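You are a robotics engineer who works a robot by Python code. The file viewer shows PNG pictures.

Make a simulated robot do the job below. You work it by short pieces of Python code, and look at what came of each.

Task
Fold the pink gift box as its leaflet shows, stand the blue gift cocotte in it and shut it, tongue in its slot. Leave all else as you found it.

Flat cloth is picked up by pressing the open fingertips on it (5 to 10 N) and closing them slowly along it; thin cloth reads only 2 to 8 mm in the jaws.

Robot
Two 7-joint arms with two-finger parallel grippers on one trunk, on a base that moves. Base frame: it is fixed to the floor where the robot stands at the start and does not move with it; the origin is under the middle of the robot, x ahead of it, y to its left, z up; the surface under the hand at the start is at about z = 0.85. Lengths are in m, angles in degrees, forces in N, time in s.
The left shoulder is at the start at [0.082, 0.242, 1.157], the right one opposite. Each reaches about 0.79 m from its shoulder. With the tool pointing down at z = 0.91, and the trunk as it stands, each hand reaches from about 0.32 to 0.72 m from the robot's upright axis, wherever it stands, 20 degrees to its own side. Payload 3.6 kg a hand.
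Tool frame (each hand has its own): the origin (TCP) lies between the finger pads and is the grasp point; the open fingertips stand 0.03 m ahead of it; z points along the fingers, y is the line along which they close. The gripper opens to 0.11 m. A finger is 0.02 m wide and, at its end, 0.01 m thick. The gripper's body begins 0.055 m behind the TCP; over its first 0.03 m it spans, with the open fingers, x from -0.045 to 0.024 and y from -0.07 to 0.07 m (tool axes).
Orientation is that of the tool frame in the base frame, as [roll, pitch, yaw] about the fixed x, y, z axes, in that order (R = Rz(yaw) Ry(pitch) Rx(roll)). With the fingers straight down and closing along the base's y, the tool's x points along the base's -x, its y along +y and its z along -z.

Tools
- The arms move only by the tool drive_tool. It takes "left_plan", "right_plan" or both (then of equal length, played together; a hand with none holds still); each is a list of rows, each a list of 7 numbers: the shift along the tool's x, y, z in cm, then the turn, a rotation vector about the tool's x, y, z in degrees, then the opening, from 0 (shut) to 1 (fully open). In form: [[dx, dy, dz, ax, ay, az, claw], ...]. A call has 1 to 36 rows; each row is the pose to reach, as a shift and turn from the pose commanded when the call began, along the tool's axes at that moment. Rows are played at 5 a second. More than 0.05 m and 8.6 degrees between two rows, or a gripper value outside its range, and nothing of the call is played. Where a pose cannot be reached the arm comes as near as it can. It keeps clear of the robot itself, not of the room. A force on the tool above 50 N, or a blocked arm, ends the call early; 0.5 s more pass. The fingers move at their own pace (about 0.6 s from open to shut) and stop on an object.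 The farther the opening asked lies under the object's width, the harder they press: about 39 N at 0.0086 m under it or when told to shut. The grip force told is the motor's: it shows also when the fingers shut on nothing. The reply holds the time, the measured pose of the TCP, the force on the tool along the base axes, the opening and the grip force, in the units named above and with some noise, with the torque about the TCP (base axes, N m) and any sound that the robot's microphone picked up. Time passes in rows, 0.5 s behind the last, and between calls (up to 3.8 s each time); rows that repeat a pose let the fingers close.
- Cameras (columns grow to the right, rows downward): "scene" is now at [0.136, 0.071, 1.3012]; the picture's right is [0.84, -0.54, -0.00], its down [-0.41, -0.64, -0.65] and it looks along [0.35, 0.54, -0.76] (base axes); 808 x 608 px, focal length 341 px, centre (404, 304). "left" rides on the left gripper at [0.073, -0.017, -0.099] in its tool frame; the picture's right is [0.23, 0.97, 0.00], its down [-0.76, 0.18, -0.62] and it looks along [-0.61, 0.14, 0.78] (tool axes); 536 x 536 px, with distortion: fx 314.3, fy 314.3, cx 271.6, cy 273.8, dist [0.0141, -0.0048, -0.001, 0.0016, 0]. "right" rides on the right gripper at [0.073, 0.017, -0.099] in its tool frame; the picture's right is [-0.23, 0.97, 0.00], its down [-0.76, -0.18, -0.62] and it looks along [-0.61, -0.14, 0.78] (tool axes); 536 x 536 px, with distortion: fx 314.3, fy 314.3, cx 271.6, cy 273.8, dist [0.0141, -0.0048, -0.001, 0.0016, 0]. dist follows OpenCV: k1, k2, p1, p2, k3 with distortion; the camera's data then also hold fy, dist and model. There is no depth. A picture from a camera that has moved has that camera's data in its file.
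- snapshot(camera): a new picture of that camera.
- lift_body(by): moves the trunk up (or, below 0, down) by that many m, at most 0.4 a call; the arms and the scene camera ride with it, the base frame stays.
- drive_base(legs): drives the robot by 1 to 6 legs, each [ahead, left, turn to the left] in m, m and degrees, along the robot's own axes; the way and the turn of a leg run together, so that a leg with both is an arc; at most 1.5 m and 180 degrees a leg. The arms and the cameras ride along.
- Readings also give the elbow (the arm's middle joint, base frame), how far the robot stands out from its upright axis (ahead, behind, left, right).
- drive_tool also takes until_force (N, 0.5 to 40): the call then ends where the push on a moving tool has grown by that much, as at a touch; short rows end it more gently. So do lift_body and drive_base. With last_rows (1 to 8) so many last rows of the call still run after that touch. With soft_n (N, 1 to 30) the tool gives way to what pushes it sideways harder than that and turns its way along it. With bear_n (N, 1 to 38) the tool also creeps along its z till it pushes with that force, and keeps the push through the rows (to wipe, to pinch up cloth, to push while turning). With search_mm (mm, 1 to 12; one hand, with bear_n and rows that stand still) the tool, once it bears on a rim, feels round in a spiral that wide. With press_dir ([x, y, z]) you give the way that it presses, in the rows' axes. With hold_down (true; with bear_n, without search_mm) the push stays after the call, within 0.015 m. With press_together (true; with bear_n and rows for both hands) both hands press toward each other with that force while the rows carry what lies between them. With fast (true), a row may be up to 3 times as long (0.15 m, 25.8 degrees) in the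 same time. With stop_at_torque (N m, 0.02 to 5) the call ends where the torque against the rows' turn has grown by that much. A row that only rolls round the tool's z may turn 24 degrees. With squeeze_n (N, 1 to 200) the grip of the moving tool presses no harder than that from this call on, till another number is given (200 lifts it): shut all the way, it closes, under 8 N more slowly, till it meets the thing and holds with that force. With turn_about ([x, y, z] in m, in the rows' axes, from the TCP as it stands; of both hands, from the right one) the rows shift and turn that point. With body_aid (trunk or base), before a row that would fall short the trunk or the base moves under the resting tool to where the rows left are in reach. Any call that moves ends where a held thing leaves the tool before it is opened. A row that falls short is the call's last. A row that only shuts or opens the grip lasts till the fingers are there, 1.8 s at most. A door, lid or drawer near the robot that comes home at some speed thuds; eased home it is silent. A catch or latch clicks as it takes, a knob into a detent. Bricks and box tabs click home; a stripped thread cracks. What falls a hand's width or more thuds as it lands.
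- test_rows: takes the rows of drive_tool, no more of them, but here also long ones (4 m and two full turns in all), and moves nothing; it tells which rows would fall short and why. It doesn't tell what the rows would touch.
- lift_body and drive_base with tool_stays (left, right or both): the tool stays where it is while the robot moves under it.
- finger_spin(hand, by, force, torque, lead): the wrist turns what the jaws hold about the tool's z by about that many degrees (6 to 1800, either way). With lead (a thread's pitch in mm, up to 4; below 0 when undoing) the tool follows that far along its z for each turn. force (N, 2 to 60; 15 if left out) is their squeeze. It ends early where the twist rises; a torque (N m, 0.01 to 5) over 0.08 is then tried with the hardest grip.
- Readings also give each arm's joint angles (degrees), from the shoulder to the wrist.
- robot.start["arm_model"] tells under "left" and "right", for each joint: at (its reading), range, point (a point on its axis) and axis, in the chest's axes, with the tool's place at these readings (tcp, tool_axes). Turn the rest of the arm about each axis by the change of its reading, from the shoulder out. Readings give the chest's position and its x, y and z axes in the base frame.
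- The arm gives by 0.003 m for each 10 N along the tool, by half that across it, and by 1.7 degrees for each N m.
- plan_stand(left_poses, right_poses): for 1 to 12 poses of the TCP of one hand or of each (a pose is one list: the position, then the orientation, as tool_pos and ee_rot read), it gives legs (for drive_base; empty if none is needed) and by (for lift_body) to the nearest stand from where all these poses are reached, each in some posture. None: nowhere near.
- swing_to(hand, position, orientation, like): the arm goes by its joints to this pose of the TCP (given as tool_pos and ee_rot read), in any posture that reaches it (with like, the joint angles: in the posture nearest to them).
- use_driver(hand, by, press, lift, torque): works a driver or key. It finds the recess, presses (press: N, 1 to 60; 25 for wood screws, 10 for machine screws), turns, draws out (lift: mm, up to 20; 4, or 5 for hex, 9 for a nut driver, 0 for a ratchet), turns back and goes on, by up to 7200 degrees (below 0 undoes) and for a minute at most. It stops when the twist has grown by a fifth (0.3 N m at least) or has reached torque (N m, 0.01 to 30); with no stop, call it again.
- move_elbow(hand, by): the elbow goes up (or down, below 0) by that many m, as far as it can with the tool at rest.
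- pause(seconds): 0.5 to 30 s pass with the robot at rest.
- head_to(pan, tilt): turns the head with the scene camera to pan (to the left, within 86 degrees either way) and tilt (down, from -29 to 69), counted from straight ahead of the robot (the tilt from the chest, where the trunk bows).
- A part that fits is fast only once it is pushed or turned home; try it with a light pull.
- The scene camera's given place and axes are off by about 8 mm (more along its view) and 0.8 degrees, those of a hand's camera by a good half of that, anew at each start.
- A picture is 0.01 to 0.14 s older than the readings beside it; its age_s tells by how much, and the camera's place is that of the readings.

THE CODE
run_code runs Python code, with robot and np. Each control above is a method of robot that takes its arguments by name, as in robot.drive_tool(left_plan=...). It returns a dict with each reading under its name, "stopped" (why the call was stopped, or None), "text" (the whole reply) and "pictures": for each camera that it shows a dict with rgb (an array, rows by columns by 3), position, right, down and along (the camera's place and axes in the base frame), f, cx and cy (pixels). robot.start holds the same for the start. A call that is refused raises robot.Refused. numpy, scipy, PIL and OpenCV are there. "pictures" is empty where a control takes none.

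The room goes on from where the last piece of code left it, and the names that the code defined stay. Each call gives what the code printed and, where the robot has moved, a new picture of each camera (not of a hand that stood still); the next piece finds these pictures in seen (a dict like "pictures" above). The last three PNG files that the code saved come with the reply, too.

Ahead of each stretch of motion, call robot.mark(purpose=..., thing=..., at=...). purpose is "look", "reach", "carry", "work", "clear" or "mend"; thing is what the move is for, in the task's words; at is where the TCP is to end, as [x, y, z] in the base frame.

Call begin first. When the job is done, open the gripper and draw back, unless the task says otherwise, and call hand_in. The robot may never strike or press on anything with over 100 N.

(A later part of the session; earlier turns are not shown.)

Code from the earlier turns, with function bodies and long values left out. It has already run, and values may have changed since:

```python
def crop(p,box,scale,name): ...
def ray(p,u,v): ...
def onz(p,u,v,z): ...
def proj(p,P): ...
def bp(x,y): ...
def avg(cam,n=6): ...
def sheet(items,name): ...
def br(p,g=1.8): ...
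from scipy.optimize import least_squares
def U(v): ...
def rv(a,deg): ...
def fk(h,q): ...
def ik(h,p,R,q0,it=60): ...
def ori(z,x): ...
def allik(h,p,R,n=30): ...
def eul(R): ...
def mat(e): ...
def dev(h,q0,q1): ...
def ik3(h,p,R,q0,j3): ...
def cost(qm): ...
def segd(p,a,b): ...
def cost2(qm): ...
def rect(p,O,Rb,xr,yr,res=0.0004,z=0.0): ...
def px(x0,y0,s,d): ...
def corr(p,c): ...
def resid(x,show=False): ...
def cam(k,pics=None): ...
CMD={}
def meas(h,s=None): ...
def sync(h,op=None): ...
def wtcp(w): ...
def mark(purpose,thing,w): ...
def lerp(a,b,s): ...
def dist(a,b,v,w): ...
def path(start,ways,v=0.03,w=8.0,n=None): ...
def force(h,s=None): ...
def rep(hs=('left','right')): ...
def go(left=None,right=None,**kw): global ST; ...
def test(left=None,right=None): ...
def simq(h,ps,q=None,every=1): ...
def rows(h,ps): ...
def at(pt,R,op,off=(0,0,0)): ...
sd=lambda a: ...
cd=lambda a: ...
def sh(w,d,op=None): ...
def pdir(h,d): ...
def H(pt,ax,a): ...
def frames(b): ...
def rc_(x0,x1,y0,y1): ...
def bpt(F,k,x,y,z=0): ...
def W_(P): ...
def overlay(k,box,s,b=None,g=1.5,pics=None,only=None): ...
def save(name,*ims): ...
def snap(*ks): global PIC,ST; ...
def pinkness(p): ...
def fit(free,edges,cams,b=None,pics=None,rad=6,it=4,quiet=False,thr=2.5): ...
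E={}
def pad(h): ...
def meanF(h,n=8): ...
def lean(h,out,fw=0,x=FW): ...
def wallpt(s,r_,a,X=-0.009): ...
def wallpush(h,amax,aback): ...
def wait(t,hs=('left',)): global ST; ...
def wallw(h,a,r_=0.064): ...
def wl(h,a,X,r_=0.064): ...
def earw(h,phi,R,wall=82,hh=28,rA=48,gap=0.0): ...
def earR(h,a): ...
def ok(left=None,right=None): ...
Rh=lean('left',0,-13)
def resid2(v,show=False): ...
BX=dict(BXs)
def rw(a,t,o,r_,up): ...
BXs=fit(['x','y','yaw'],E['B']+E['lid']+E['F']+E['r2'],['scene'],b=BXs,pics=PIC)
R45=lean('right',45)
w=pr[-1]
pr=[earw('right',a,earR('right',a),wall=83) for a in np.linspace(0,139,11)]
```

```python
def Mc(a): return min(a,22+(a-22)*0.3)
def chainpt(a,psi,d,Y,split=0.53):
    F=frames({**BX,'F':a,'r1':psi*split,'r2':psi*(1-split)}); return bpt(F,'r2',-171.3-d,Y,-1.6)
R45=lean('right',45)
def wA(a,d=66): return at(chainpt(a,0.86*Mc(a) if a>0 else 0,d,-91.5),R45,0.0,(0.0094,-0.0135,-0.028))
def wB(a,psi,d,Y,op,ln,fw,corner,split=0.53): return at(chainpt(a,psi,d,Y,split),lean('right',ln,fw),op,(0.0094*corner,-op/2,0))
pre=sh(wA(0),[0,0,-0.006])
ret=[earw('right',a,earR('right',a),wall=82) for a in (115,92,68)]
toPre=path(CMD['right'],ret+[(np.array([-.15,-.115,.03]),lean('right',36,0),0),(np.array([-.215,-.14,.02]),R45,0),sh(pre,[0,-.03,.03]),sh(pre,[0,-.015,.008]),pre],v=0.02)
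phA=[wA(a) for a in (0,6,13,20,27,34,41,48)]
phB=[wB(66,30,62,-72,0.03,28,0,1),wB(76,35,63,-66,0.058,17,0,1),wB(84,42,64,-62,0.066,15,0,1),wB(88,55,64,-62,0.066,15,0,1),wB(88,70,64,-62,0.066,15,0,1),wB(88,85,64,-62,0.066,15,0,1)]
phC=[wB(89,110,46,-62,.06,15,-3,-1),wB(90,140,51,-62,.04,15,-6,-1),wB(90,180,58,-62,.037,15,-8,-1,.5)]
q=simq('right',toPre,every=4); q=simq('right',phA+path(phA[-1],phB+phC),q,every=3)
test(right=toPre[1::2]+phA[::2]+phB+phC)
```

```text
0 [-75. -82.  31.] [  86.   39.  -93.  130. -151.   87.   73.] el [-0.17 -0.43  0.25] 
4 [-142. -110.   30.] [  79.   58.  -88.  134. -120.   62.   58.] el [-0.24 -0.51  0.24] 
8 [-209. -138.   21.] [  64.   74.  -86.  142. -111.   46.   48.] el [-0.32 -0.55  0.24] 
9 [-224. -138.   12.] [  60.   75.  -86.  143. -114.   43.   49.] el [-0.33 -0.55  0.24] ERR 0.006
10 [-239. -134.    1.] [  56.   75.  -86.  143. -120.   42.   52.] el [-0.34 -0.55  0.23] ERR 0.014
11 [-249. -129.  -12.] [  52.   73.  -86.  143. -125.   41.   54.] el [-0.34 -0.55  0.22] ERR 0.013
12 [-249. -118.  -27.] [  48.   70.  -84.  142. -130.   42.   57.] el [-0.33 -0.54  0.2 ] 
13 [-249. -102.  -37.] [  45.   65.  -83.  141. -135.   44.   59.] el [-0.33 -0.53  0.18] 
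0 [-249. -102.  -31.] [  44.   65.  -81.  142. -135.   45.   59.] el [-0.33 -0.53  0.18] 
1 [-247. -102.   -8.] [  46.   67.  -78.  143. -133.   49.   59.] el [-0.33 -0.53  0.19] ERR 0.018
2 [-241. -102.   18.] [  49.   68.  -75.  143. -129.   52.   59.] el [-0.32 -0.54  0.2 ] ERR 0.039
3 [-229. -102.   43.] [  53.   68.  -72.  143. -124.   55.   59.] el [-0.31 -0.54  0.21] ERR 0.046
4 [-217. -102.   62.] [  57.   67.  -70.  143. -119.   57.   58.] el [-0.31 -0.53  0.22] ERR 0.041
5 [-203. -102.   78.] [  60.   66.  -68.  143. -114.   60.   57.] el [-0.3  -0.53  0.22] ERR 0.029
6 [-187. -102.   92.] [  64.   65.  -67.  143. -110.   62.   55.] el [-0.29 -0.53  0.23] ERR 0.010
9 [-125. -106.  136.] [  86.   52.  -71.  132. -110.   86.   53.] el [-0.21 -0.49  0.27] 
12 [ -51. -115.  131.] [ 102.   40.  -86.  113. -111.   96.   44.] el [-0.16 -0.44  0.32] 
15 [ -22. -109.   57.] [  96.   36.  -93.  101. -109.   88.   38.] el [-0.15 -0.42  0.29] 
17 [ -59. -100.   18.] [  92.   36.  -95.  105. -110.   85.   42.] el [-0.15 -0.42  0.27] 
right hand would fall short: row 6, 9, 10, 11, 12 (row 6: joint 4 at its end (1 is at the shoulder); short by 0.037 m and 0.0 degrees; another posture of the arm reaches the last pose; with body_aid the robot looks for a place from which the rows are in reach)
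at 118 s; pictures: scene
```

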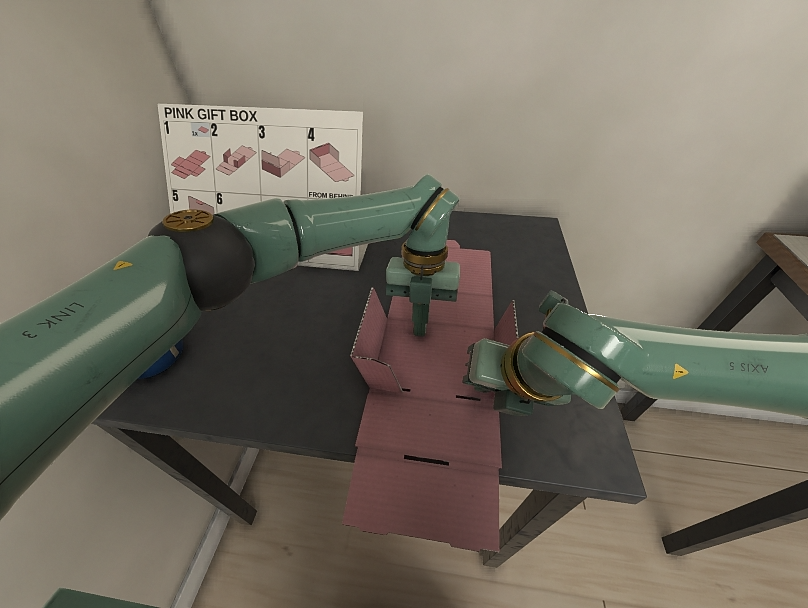

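```python
def wA(a,d=64): return at(chainpt(a,0.86*Mc(a) if a>0 else 0,d,-91.5),lean('right',45,float(np.interp(a,[0,13,25,48],[-4,-16,-17,-3]))),0.0,(0.0094,-0.0135,-0.028))
pre=sh(wA(0),[0,0,-0.005])
R8=lean('right',45,-9)
toPre=path(CMD['right'],ret+[(np.array([-.15,-.115,.03]),lean('right',36,0),0),(np.array([-.215,-.14,.022]),R8,0),(pre[0]+[0,-.032,.03],R8,0),sh(pre,[0,-.016,.008]),pre],v=0.02)
phA=[wA(a) for a in (0,6,13,20,27,34,41,48)]
p,R_,o=meas('left'); CMD['left']=(p+[0,-.001,-0.009],Rh,0.0)
Rh2=lean('left',0,-10)
hov=(np.array([0.048,BX['y']/1000+0.089,0.1]),Rh2,0.078)
pl=[CMD['left']]*4+[sh(CMD['left'],[0,0,.012])]+path(sh(CMD['left'],[0,0,.012]),[sh(CMD['left'],[0,0,.04]),(np.array([.047,.02,.085]),Rh2,0.02),(np.array([.048,.04,.104]),Rh2,0.06),hov],n=len(toPre)-5)
if ok(right=toPre+phA+phB+phC) and ok(left=pl,right=toPre):
    mark('reach','pink gift box: front wall and left side wall',pre); go(left=pl,right=toPre); print(CMD['left'][0]-meas('left')[0],CMD['right'][0]-meas('right')[0])
    snap('scene'); BXs=fit(['x','y','yaw'],E['B']+E['lid']+E['F']+E['r2'],['scene'],b=BXs,pics=PIC)
    BXs=fit(['L','eL','R','eR'],E['L']+E['eL']+E['R']+E['eR'],['scene'],b={**BXs,'R':76},pics=PIC)
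    save('a.png',overlay('scene',(320,260,600,570),4,b=BXs,pics=PIC))
```

```text
t 121.0 stopped: None ["left joints allow a turn about the tool's z of: [190.0, -180.0]", "right joints allow a turn about the tool's z of: [180.0, -290.0]"]
   left tip [ 47.   67.7 100.4] z [-0.18 -0.   -0.98] op 0.0782 F [-0.3  0.6  1.3] M [0.   0.   0.01] q [ 104   16  -95   68 -115  115   14]
   right tip [-246.3 -102.8  -35.2] z [-0.08  0.7  -0.71] op 0.0 F [ 0.2 -0.7 -1.1] M [ 0.   -0.02  0.01] q [  50   64  -85  139 -126   46   53]
[ 0.001   0.0003 -0.0004] [-0.0022  0.0004 -0.0002]
['scene'] {'x': -2.9, 'y': -20.5, 'yaw': -0.1} n 166 med 0.25
['scene'] {'L': 74.3, 'eL': 83.3, 'R': 75.6, 'eR': 74.5} n 136 med 0.5
at 121 s; pictures: scene, right, left, a.png
```

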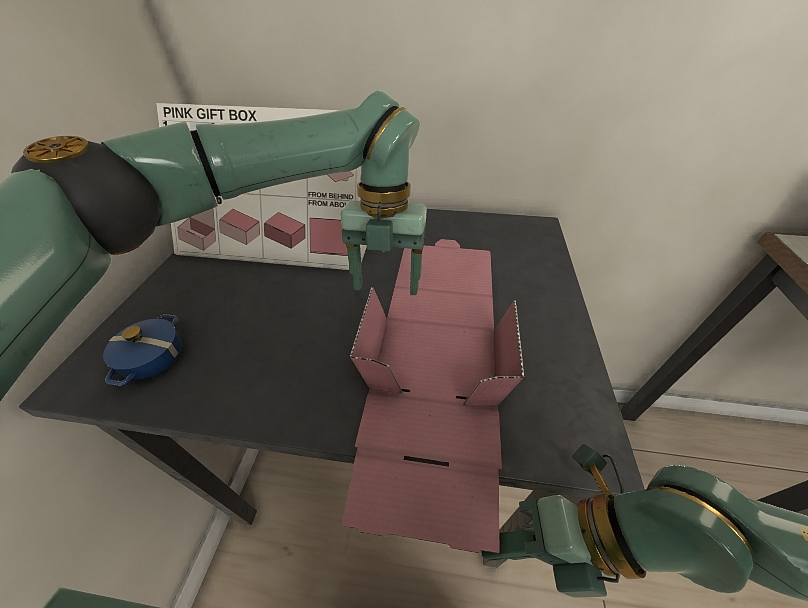

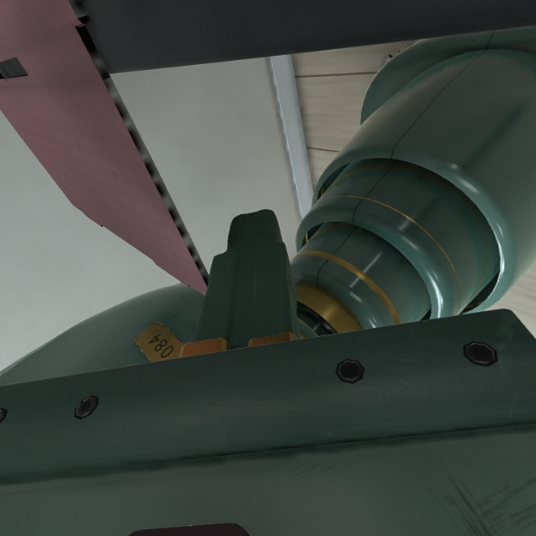

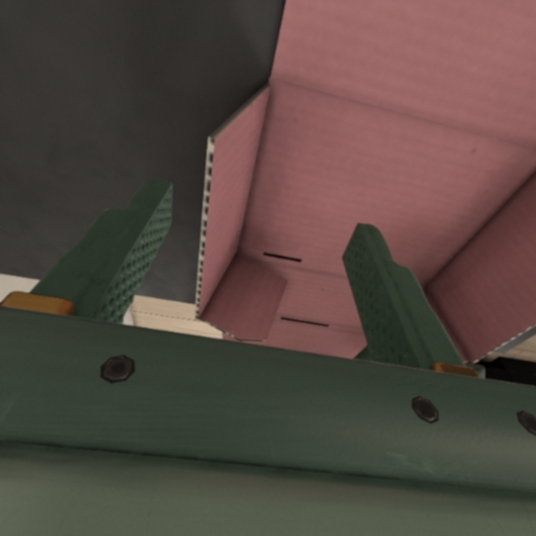

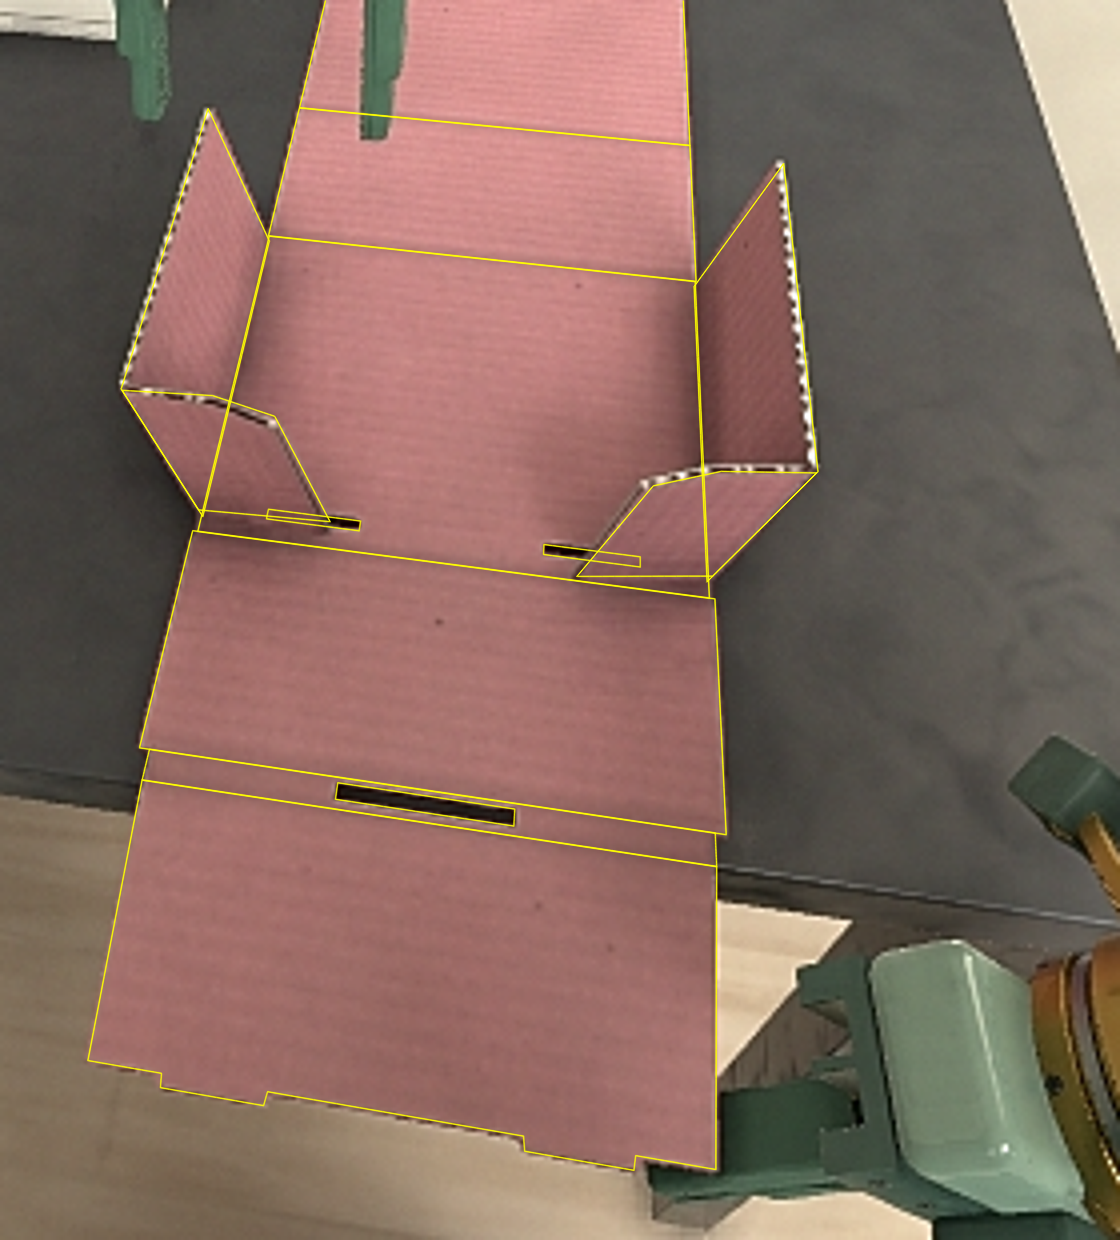

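```python
b=fit(['x','y','yaw'],E['B']+E['slots'],['left'],b=BXs)
BX.update(x=-2.2,y=-21.0,yaw=-0.1,L=74,eL=78,R=76,eR=76)
Rh3=lean('left',-1,-10); yi=BX['y']/1000+0.050
def lw(z,o): return at((0.049,yi,z),Rh3,o,(0,o/2,0))
pl=path(CMD['left'],[lw(0.012,.078)],v=0.025)+[lw(z,.078) for z in (0.005,0.0,-0.005)]+[lw(-0.006,o) for o in np.linspace(.078,.0505,9)]
mark('work','pink gift box: hold its floor down and the left wall upright',lw(0.002,.0505))
go(left=pl)
snap(); BXs=fit(['x','y','yaw'],E['B']+E['lid']+E['F']+E['r2'],['scene'],b=BXs,pics=PIC)
BXs=fit(['L'],E['L'],['scene'],b={**BXs,'L':88,'eL':78},pics=PIC)
save('a.png',overlay('scene',(320,260,560,460),5,b=BXs,pics=PIC))
```

```text
['left'] {'x': -3.0, 'y': -21.6, 'yaw': -0.2} n 20 med 0.01
t 124.6 stopped: None ["left joints allow a turn about the tool's z of: [190.0, -170.0]"]
   left tip [48.6 55.2  3.1] z [-0.17  0.   -0.98] op 0.0497 F [-1.9  6.6 20.4] M [-0.36 -0.07  0.02] q [  93   12  -96   63 -118  105   18]
   right tip [-248.2 -101.2  -35.6] z [-0.07  0.7  -0.71] op 0.0 F [ 0.7 -0.3  0.4] M [0.02 0.   0.01] q [  50   64  -85  139 -126   46   53]
['scene'] {'x': -2.4, 'y': -18.2, 'yaw': -0.1} n 134 med 0.25
['scene'] {'L': 86.9} n 30 med 0.22
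at 125 s; pictures: scene, left, a.png
```

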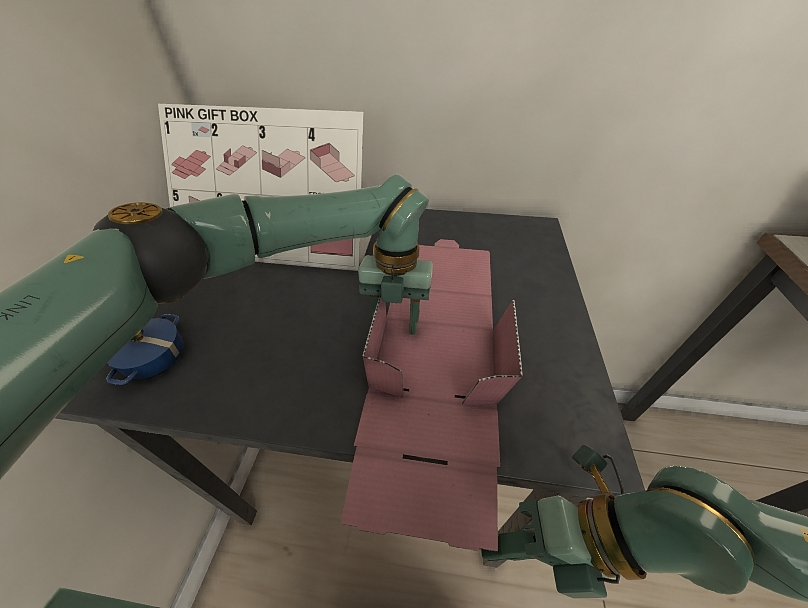

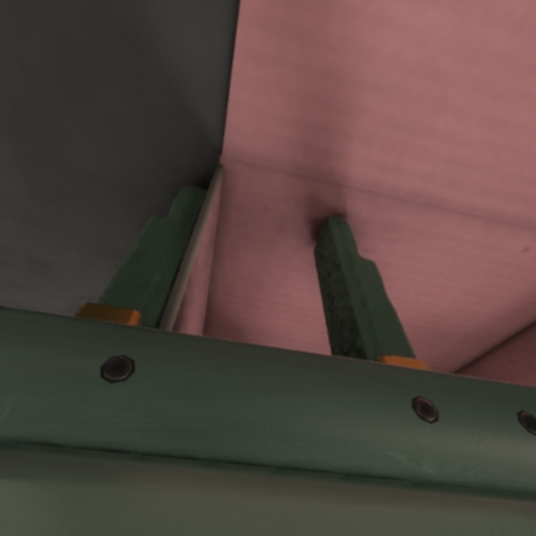

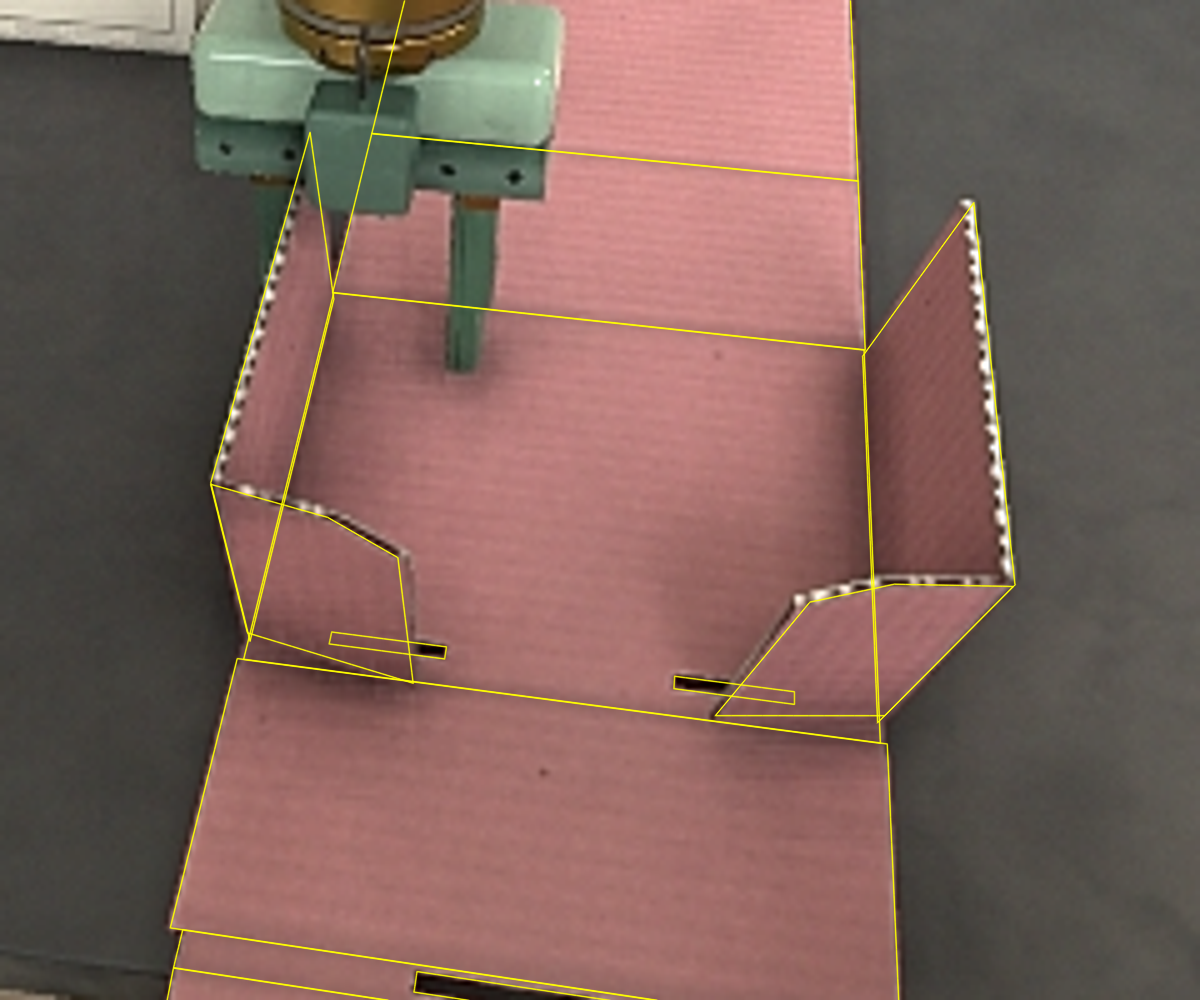

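```python
BX.update(x=-2.0,y=-18.8,yaw=-0.1,L=88)
phA=[wA(a) for a in (0,6,13,20,27,34,41,48)]
phB=[wB(66,30,62,-72,0.03,28,0,1),wB(76,35,63,-66,0.058,17,0,1),wB(84,42,64,-62,0.066,15,0,1)]
pr=phA+path(phA[-1],phB,v=0.015,w=5)
if ok(right=pr):
    mark('work','pink gift box: fold the front wall up',pr[-1]); go(right=pr)
    snap(); b={**BXs,'F':84,'r1':22,'r2':20}
    save('a.png',overlay('scene',(320,240,580,460),4,b=b,pics=PIC),overlay('right',(0,0,536,380),1.7,b=b,pics=PIC))
```

```text
t 128.6 stopped: None ["right joints allow a turn about the tool's z of: [160.0, -220.0]"]
   left tip [49.  54.7  2.4] z [-0.18  0.   -0.98] op 0.0505 F [-2.6  4.7 20.4] M [-0.39 -0.   -0.04] q [  93   12  -96   63 -118  105   18]
   right tip [ -60.6 -110.1  137.2] z [-0.    0.26 -0.97] op 0.0656 F [-2.2  0.   1.6] M [0.09 0.01 0.05] q [ 101   40  -83  114 -112   99   45]
at 129 s; pictures: scene, right, a.png
```

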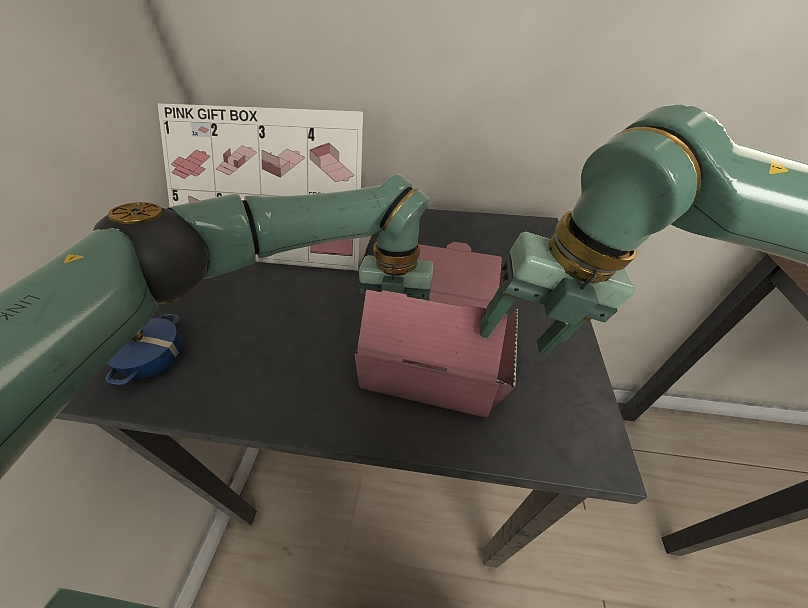

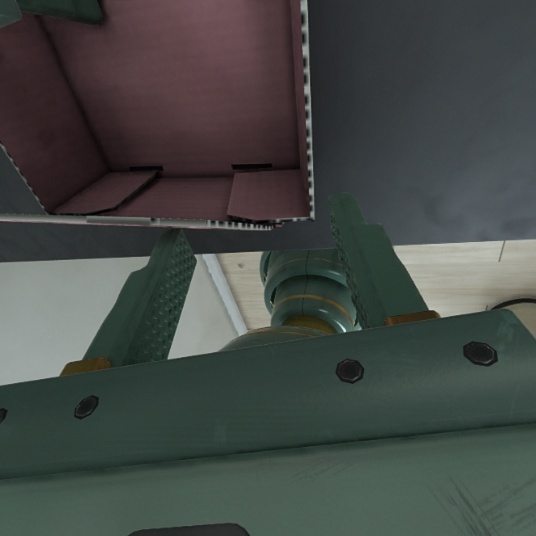

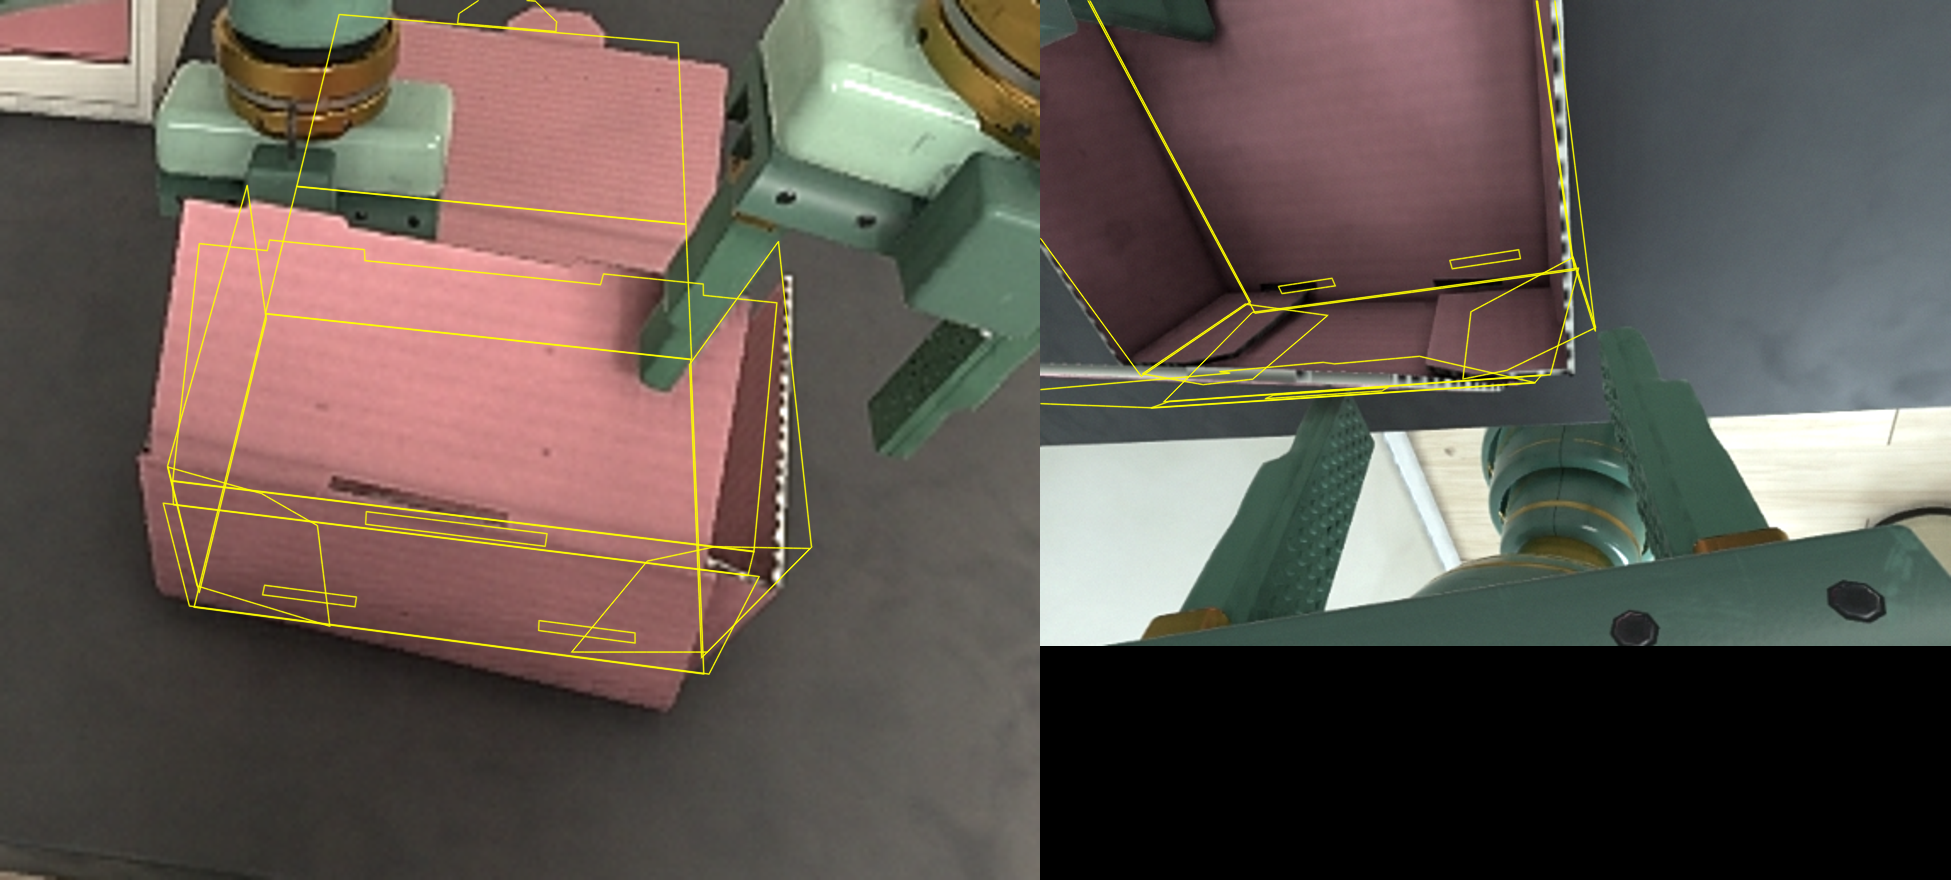

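```python
E['Fup']=[('F',(-80,98*s),(-160,98*s)) for s in (1,-1)]+[('F',(-78,-96),(-78,96))]
E['tslot']=[('r1',(x_,-29),(x_,29)) for x_ in (-168.2,-162.8)]
def fitp(free,obs,b=None,pics=None):
    b=dict(b or BX)
    def f(v_):
        F=frames({**b,**dict(zip(free,v_))})
        return np.r_[np.concatenate([proj(cam(k,pics),W_(bpt(F,*q)))[0]-uv for k,q,uv in obs]),0.02*(v_-v0)]
    v0=np.array([b[k] for k in free],float); s=least_squares(f,v0); b.update(zip(free,map(float,s.x)))
    print({k:round(b[k],1) for k in free},'res',s.fun[:2*len(obs)].round(1)); return b
o=px(320,240,4,{('lid',307.5,-96.4):(728,67),('F',-78,-98,-1.6):(667,711),('F',-78,98,-1.6):(158,593),('F',-161,98,-1.6):(138,457),('r2',-252,90.7,-1.6):(185,200),('r1',-165.5,29.5,-1.6):(330,484),('r1',-165.5,-29.5,-1.6):(508,521),('R',71.3,-179.1,-.8):(788,276),('R',-71.3,-179.1,-.8):(778,586)})
b=fitp(['x','y','yaw','F','r1','r2','R'],[('scene',k,v_) for k,v_ in o.items()],b={**BXs,'F':90,'r1':20,'r2':20,'yaw':-6,'eL':90,'eR':90},pics=PIC)
b=fit(['eL','eR'],E['eL']+E['eR'],['right'],b=b,pics=PIC,thr=1.5,rad=8)
BXs=b
save('a.png',overlay('scene',(320,240,580,460),5,b=b,pics=PIC)); save('b.png',overlay('right',(0,0,400,300),3.5,b=b,pics=PIC,g=2.2)); save('c.png',overlay('left',(0,0,536,380),2.5,b=b,pics=PIC))
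```

```text
{'x': -7.4, 'y': -12.3, 'yaw': -6.2, 'F': 93.2, 'r1': 23.5, 'r2': 7.3, 'R': 75.0} res [-0.3 -0.4  0.6 -0.1 -0.1 -0.3 -0.  -0.3  0.3  0.5  0.3 -0.  -0.7 -0.   0.2 -0.3 -0.3  0.7]
['right'] {'eL': 89.7, 'eR': 95.1} n 47 med 0.57
at 129 s; pictures: a.png, b.png, c.png
```

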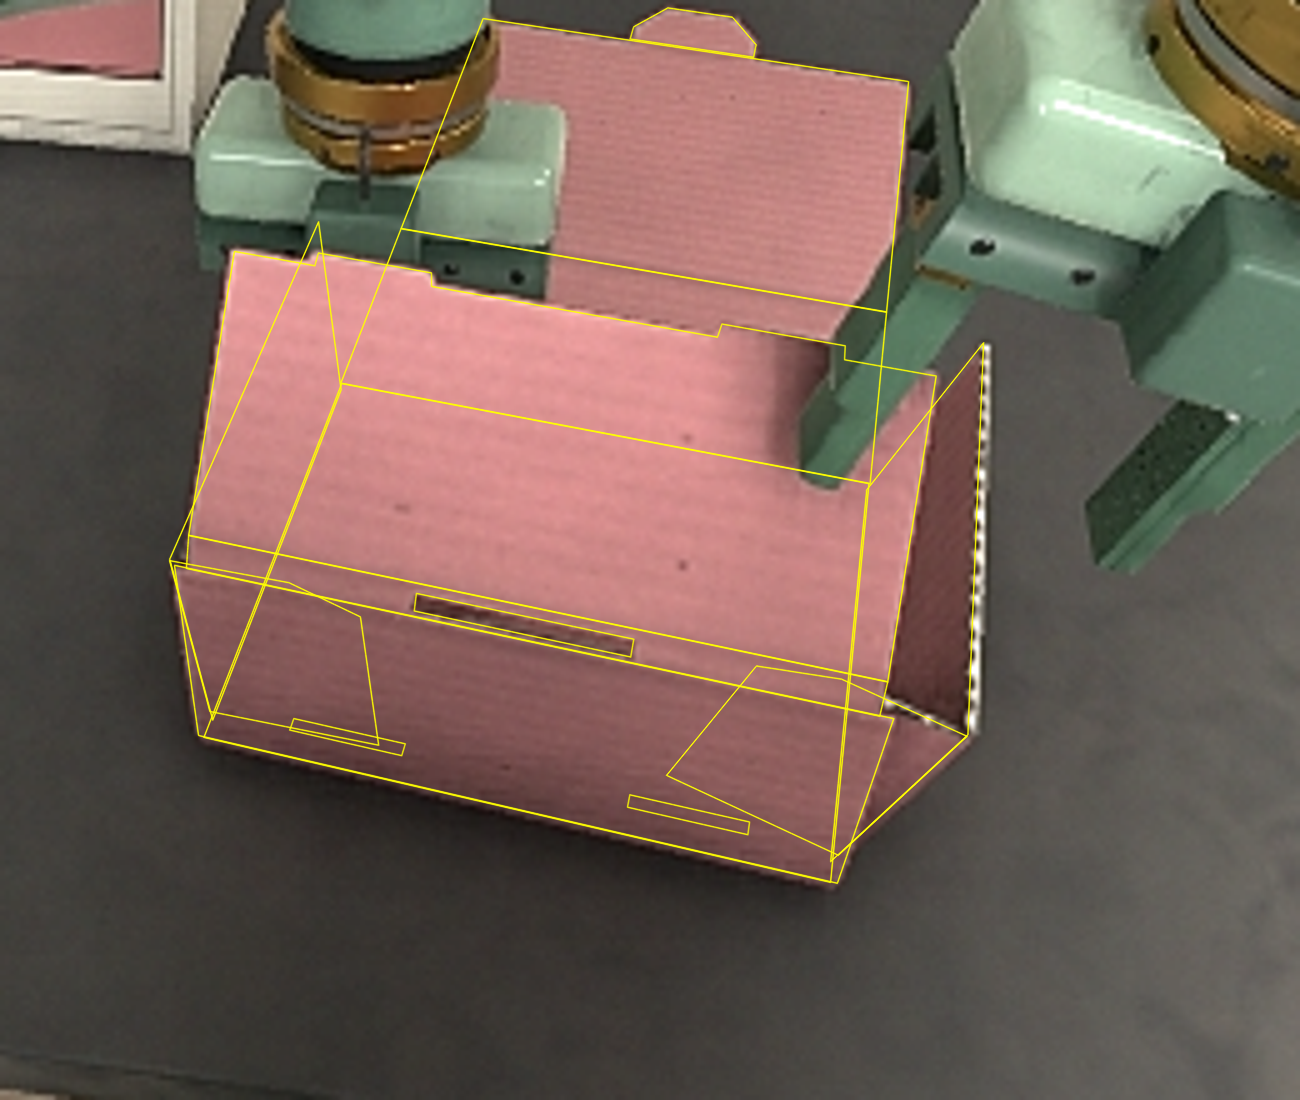

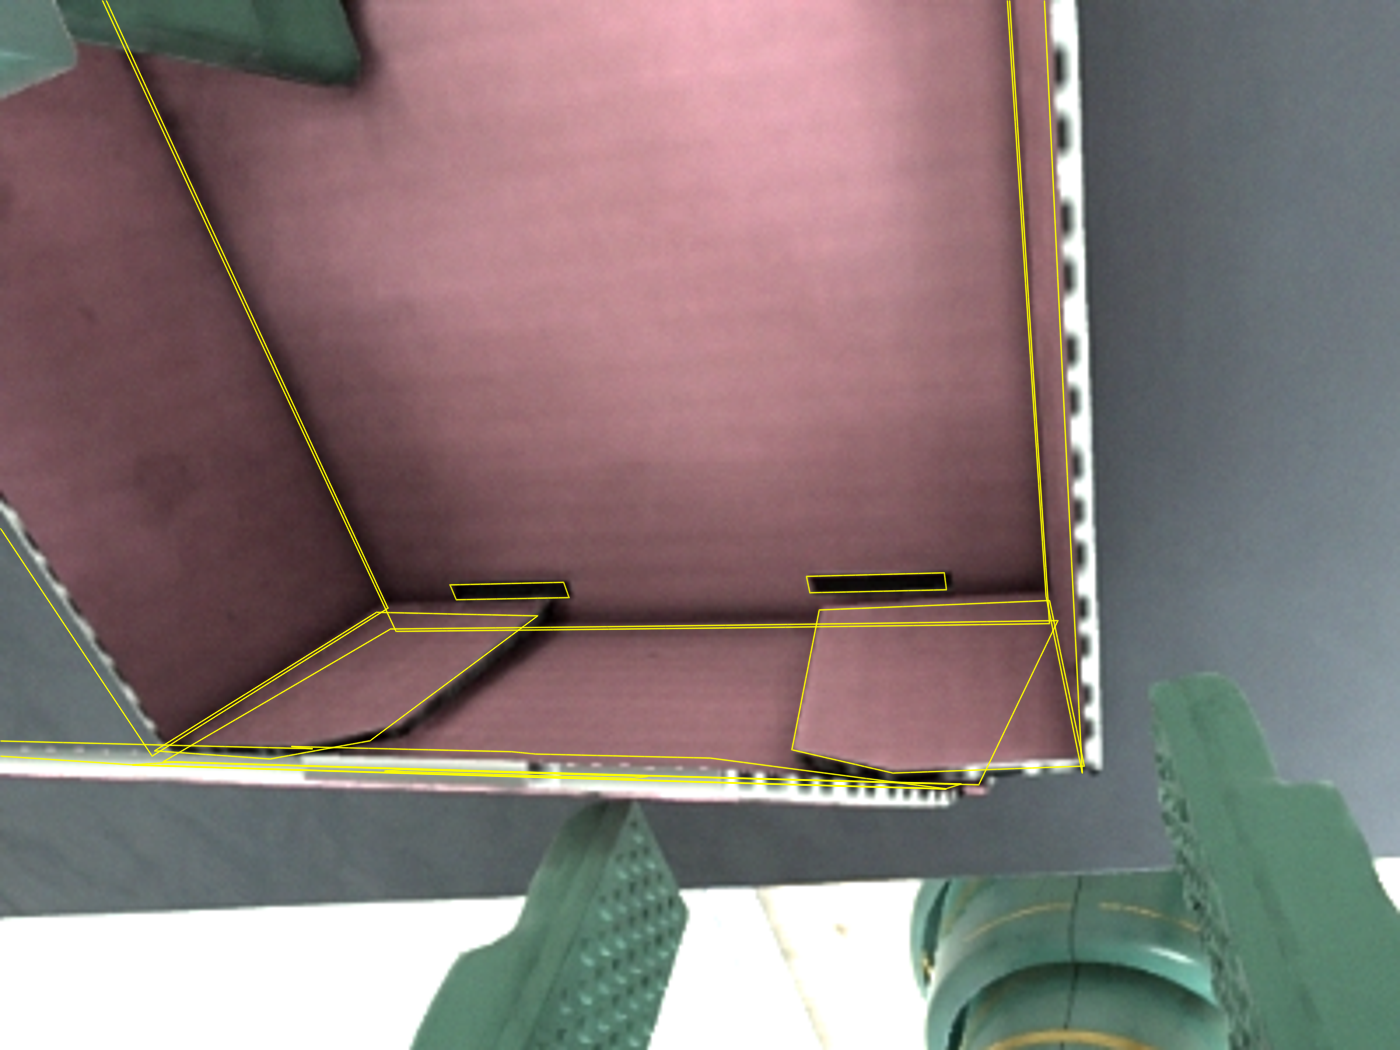

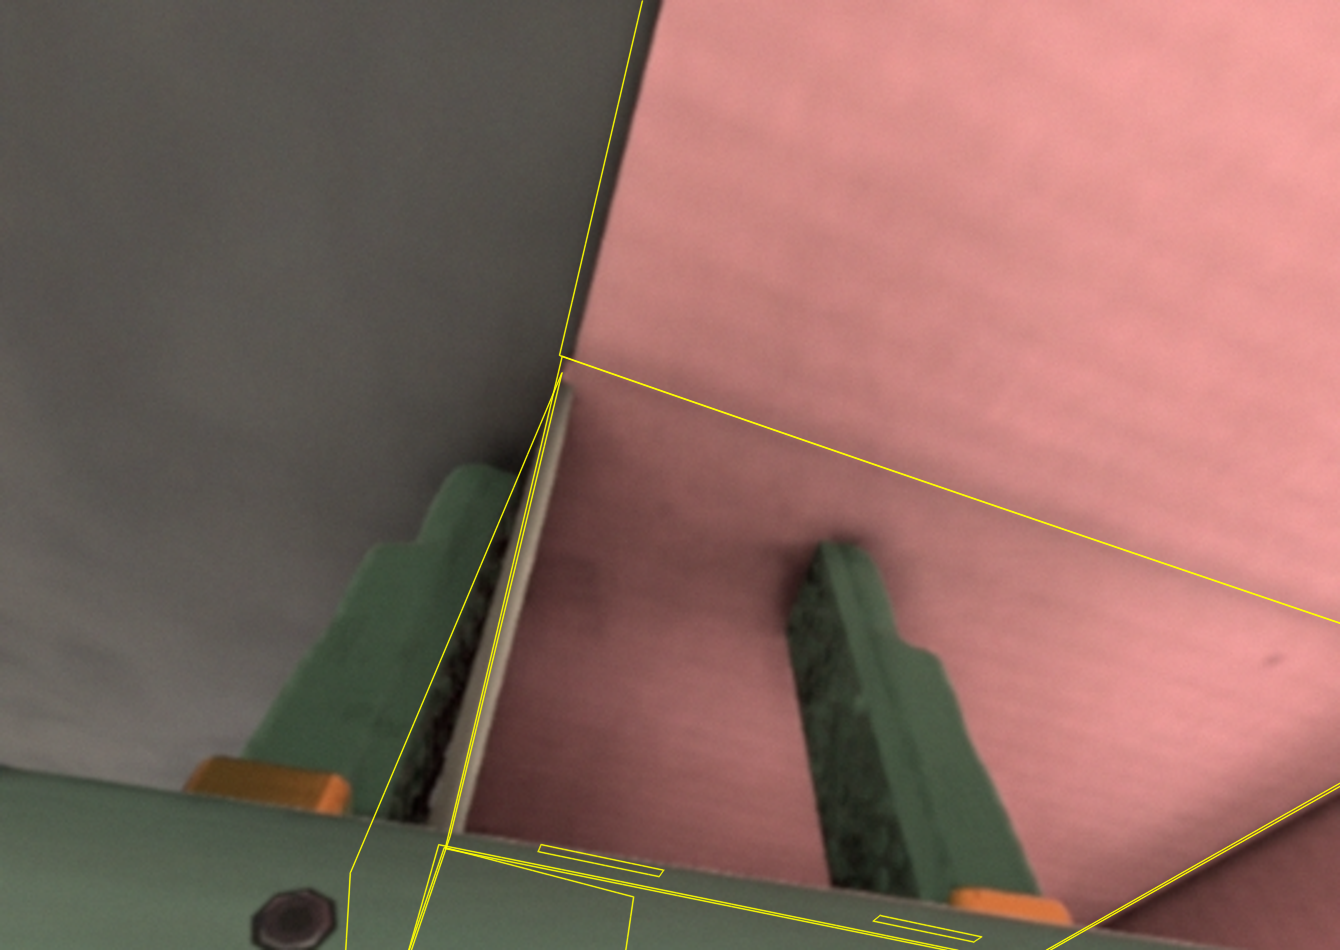

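```python
BX=dict(BXs); BX.update(y=-13.0,L=89)
def loc(k,P,b=None): return (np.linalg.inv(frames(b or BX)[k])@np.r_[np.array(P)*1000,1])[:3]
def contact(c,b=None):
    p,R_,o=meas('right'); q=loc('r2',p+R_@[.0094*c,-o/2,0],b); print('contact d %.1f Y %.1f n %.1f'%(-171.3-q[0],q[1],q[2]),'outer pad',loc('base',p+R_@[0,o/2,0],b).round(1)); return -171.3-q[0],q[1]
d0,Y0=contact(1)
def wB(a,psi,d,Y,op,ln,fw,corner,split=0.55): return at(chainpt(a,psi,d,Y,split),rv((0,0,1),BX['yaw'])@lean('right',ln,fw),op,(0.0094*corner,-op/2,0))
pr=[wB(a,ps,d0+dd,Y0,0.066,15,0,1) for a,ps,dd in ((92,36,0),(90,46,.5),(89,56,1),(88,66,1),(88,76,1),(88,86,1),(88,92,1))]
if ok(right=pr):
    mark('work','pink gift box: roll the inner wall over the ears',pr[-1]); go(right=pr)
    snap(); b={**BXs,'F':88,'r1':50,'r2':42}
    b=fit(['x','y','yaw','F','r1','r2'],E['Fup']+E['tslot']+E['r2']+E['lid']+E['B'],['scene'],b=b,pics=PIC); contact(1,b)
    save('a.png',overlay('scene',(320,240,580,460),4,b=b,pics=PIC),overlay('right',(0,0,536,380),1.7,b=b,pics=PIC))
```

```text
contact d 62.8 Y -69.7 n -4.1 outer pad [ -39.1 -133.8  128.8]
t 130.5 stopped: None ["right joints allow a turn about the tool's z of: [150.0, -230.0]"]
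   left tip [49.1 54.6  2.4] z [-0.18  0.   -0.98] op 0.0505 F [-1.3  5.  19.4] M [-0.41  0.03 -0.08] q [  93   12  -96   63 -118  105   18]
   right tip [ -36.8 -111.1   84.7] z [ 0.03  0.26 -0.97] op 0.0661 F [-1.   2.6  2.8] M [ 0.18 -0.05  0.04] q [  95   39  -86  111 -118   93   50]
['scene'] {'x': -9.0, 'y': -12.5, 'yaw': -6.2, 'F': 94.3, 'r1': 49.9, 'r2': 30.5} n 221 med 0.24
contact d 56.1 Y -69.1 n -0.3 outer pad [ -17.1 -132.9   76. ]
at 130 s; pictures: scene, right, a.png
```

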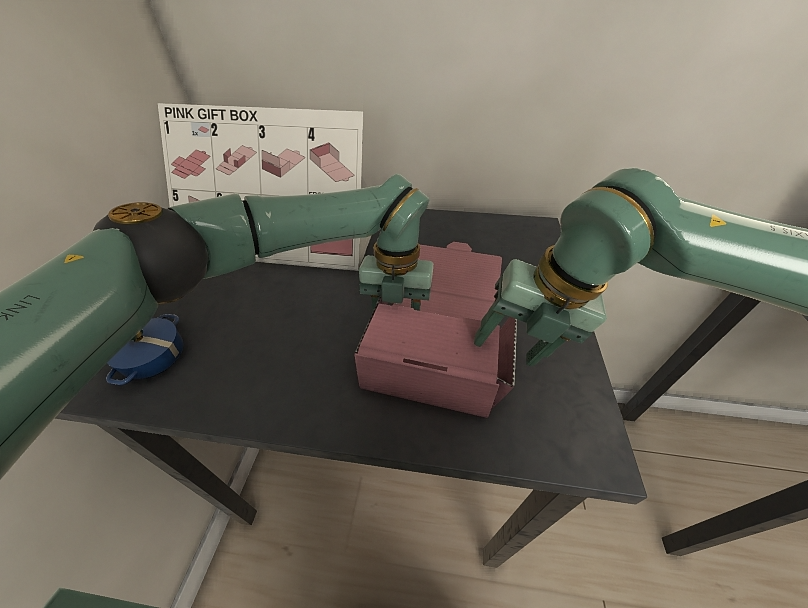

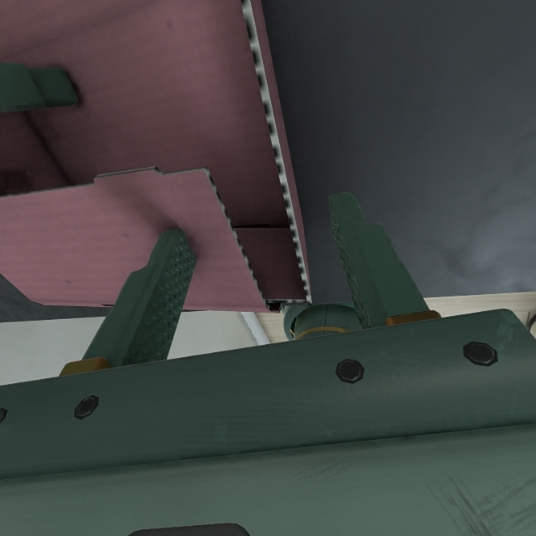

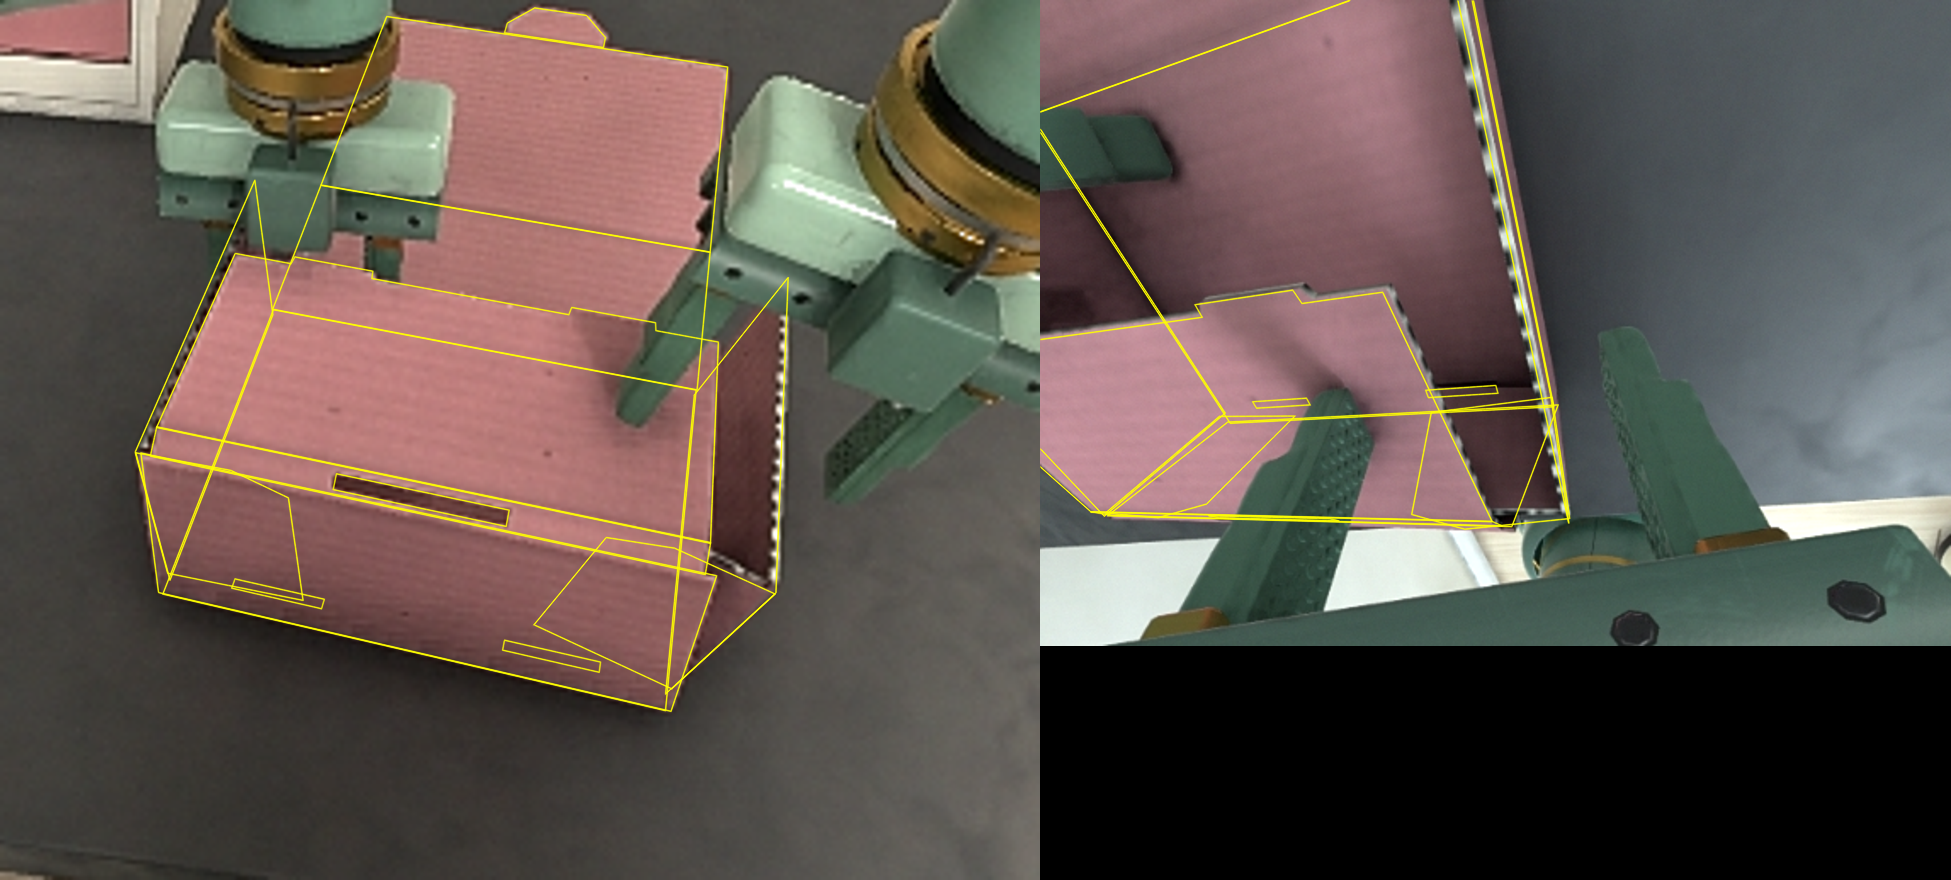

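```python
BX.update(x=-8,y=-13.0,yaw=-6.2)
def wC(a,psi,d,Y,yo,fw,split=0.58): return wB(a,psi,d,Y,(Y-yo)/1000/cd(15),15,fw,-1,split)
pr=[wC(92,ps,d,Y,yo,fw) for ps,d,Y,yo,fw in ((88,40,-68,-131,0),(92,43,-66,-127,0),(96,46,-64,-122,-1),(100,48,-62,-117,-1),(103,50,-60,-112,-2),(106,51,-59,-107,-2),(109,52,-58,-103,-3),(112,52,-58,-100.5,-3))]
if ok(right=pr):
    go(right=pr)
    snap(); b={**b,'F':93,'r1':63,'r2':47,'R':87,'L':89,'eL':90,'eR':90}
    b=fit(['x','y','yaw','F','r1','r2'],E['Fup']+E['tslot']+E['r2']+E['lid']+E['B'],['scene'],b=b,pics=PIC); contact(-1,b)
    save('a.png',overlay('scene',(320,240,580,460),4,b=b,pics=PIC),overlay('right',(0,0,436,380),2.3,b=b,pics=PIC))
```

```text
t 132.8 stopped: None ["right joints allow a turn about the tool's z of: [150.0, -220.0]"]
   left tip [49.2 54.6  2.4] z [-0.17  0.   -0.98] op 0.0505 F [-2.8  5.  18.9] M [-0.42 -0.01 -0.11] q [  93   12  -96   63 -118  105   18]
   right tip [-26.2 -89.8  61.7] z [-0.02  0.26 -0.97] op 0.0436 F [ 0.1 -1.   2. ] M [0.06 0.02 0.01] q [  92   34  -87  104 -117   92   48]
['scene'] {'x': -9.0, 'y': -12.8, 'yaw': -6.3, 'F': 92.0, 'r1': 61.5, 'r2': 50.1} n 202 med 0.24
contact d 51.7 Y -57.4 n -2.0 outer pad [ -8.7 -99.4  56.2]
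at 133 s; pictures: scene, right
```

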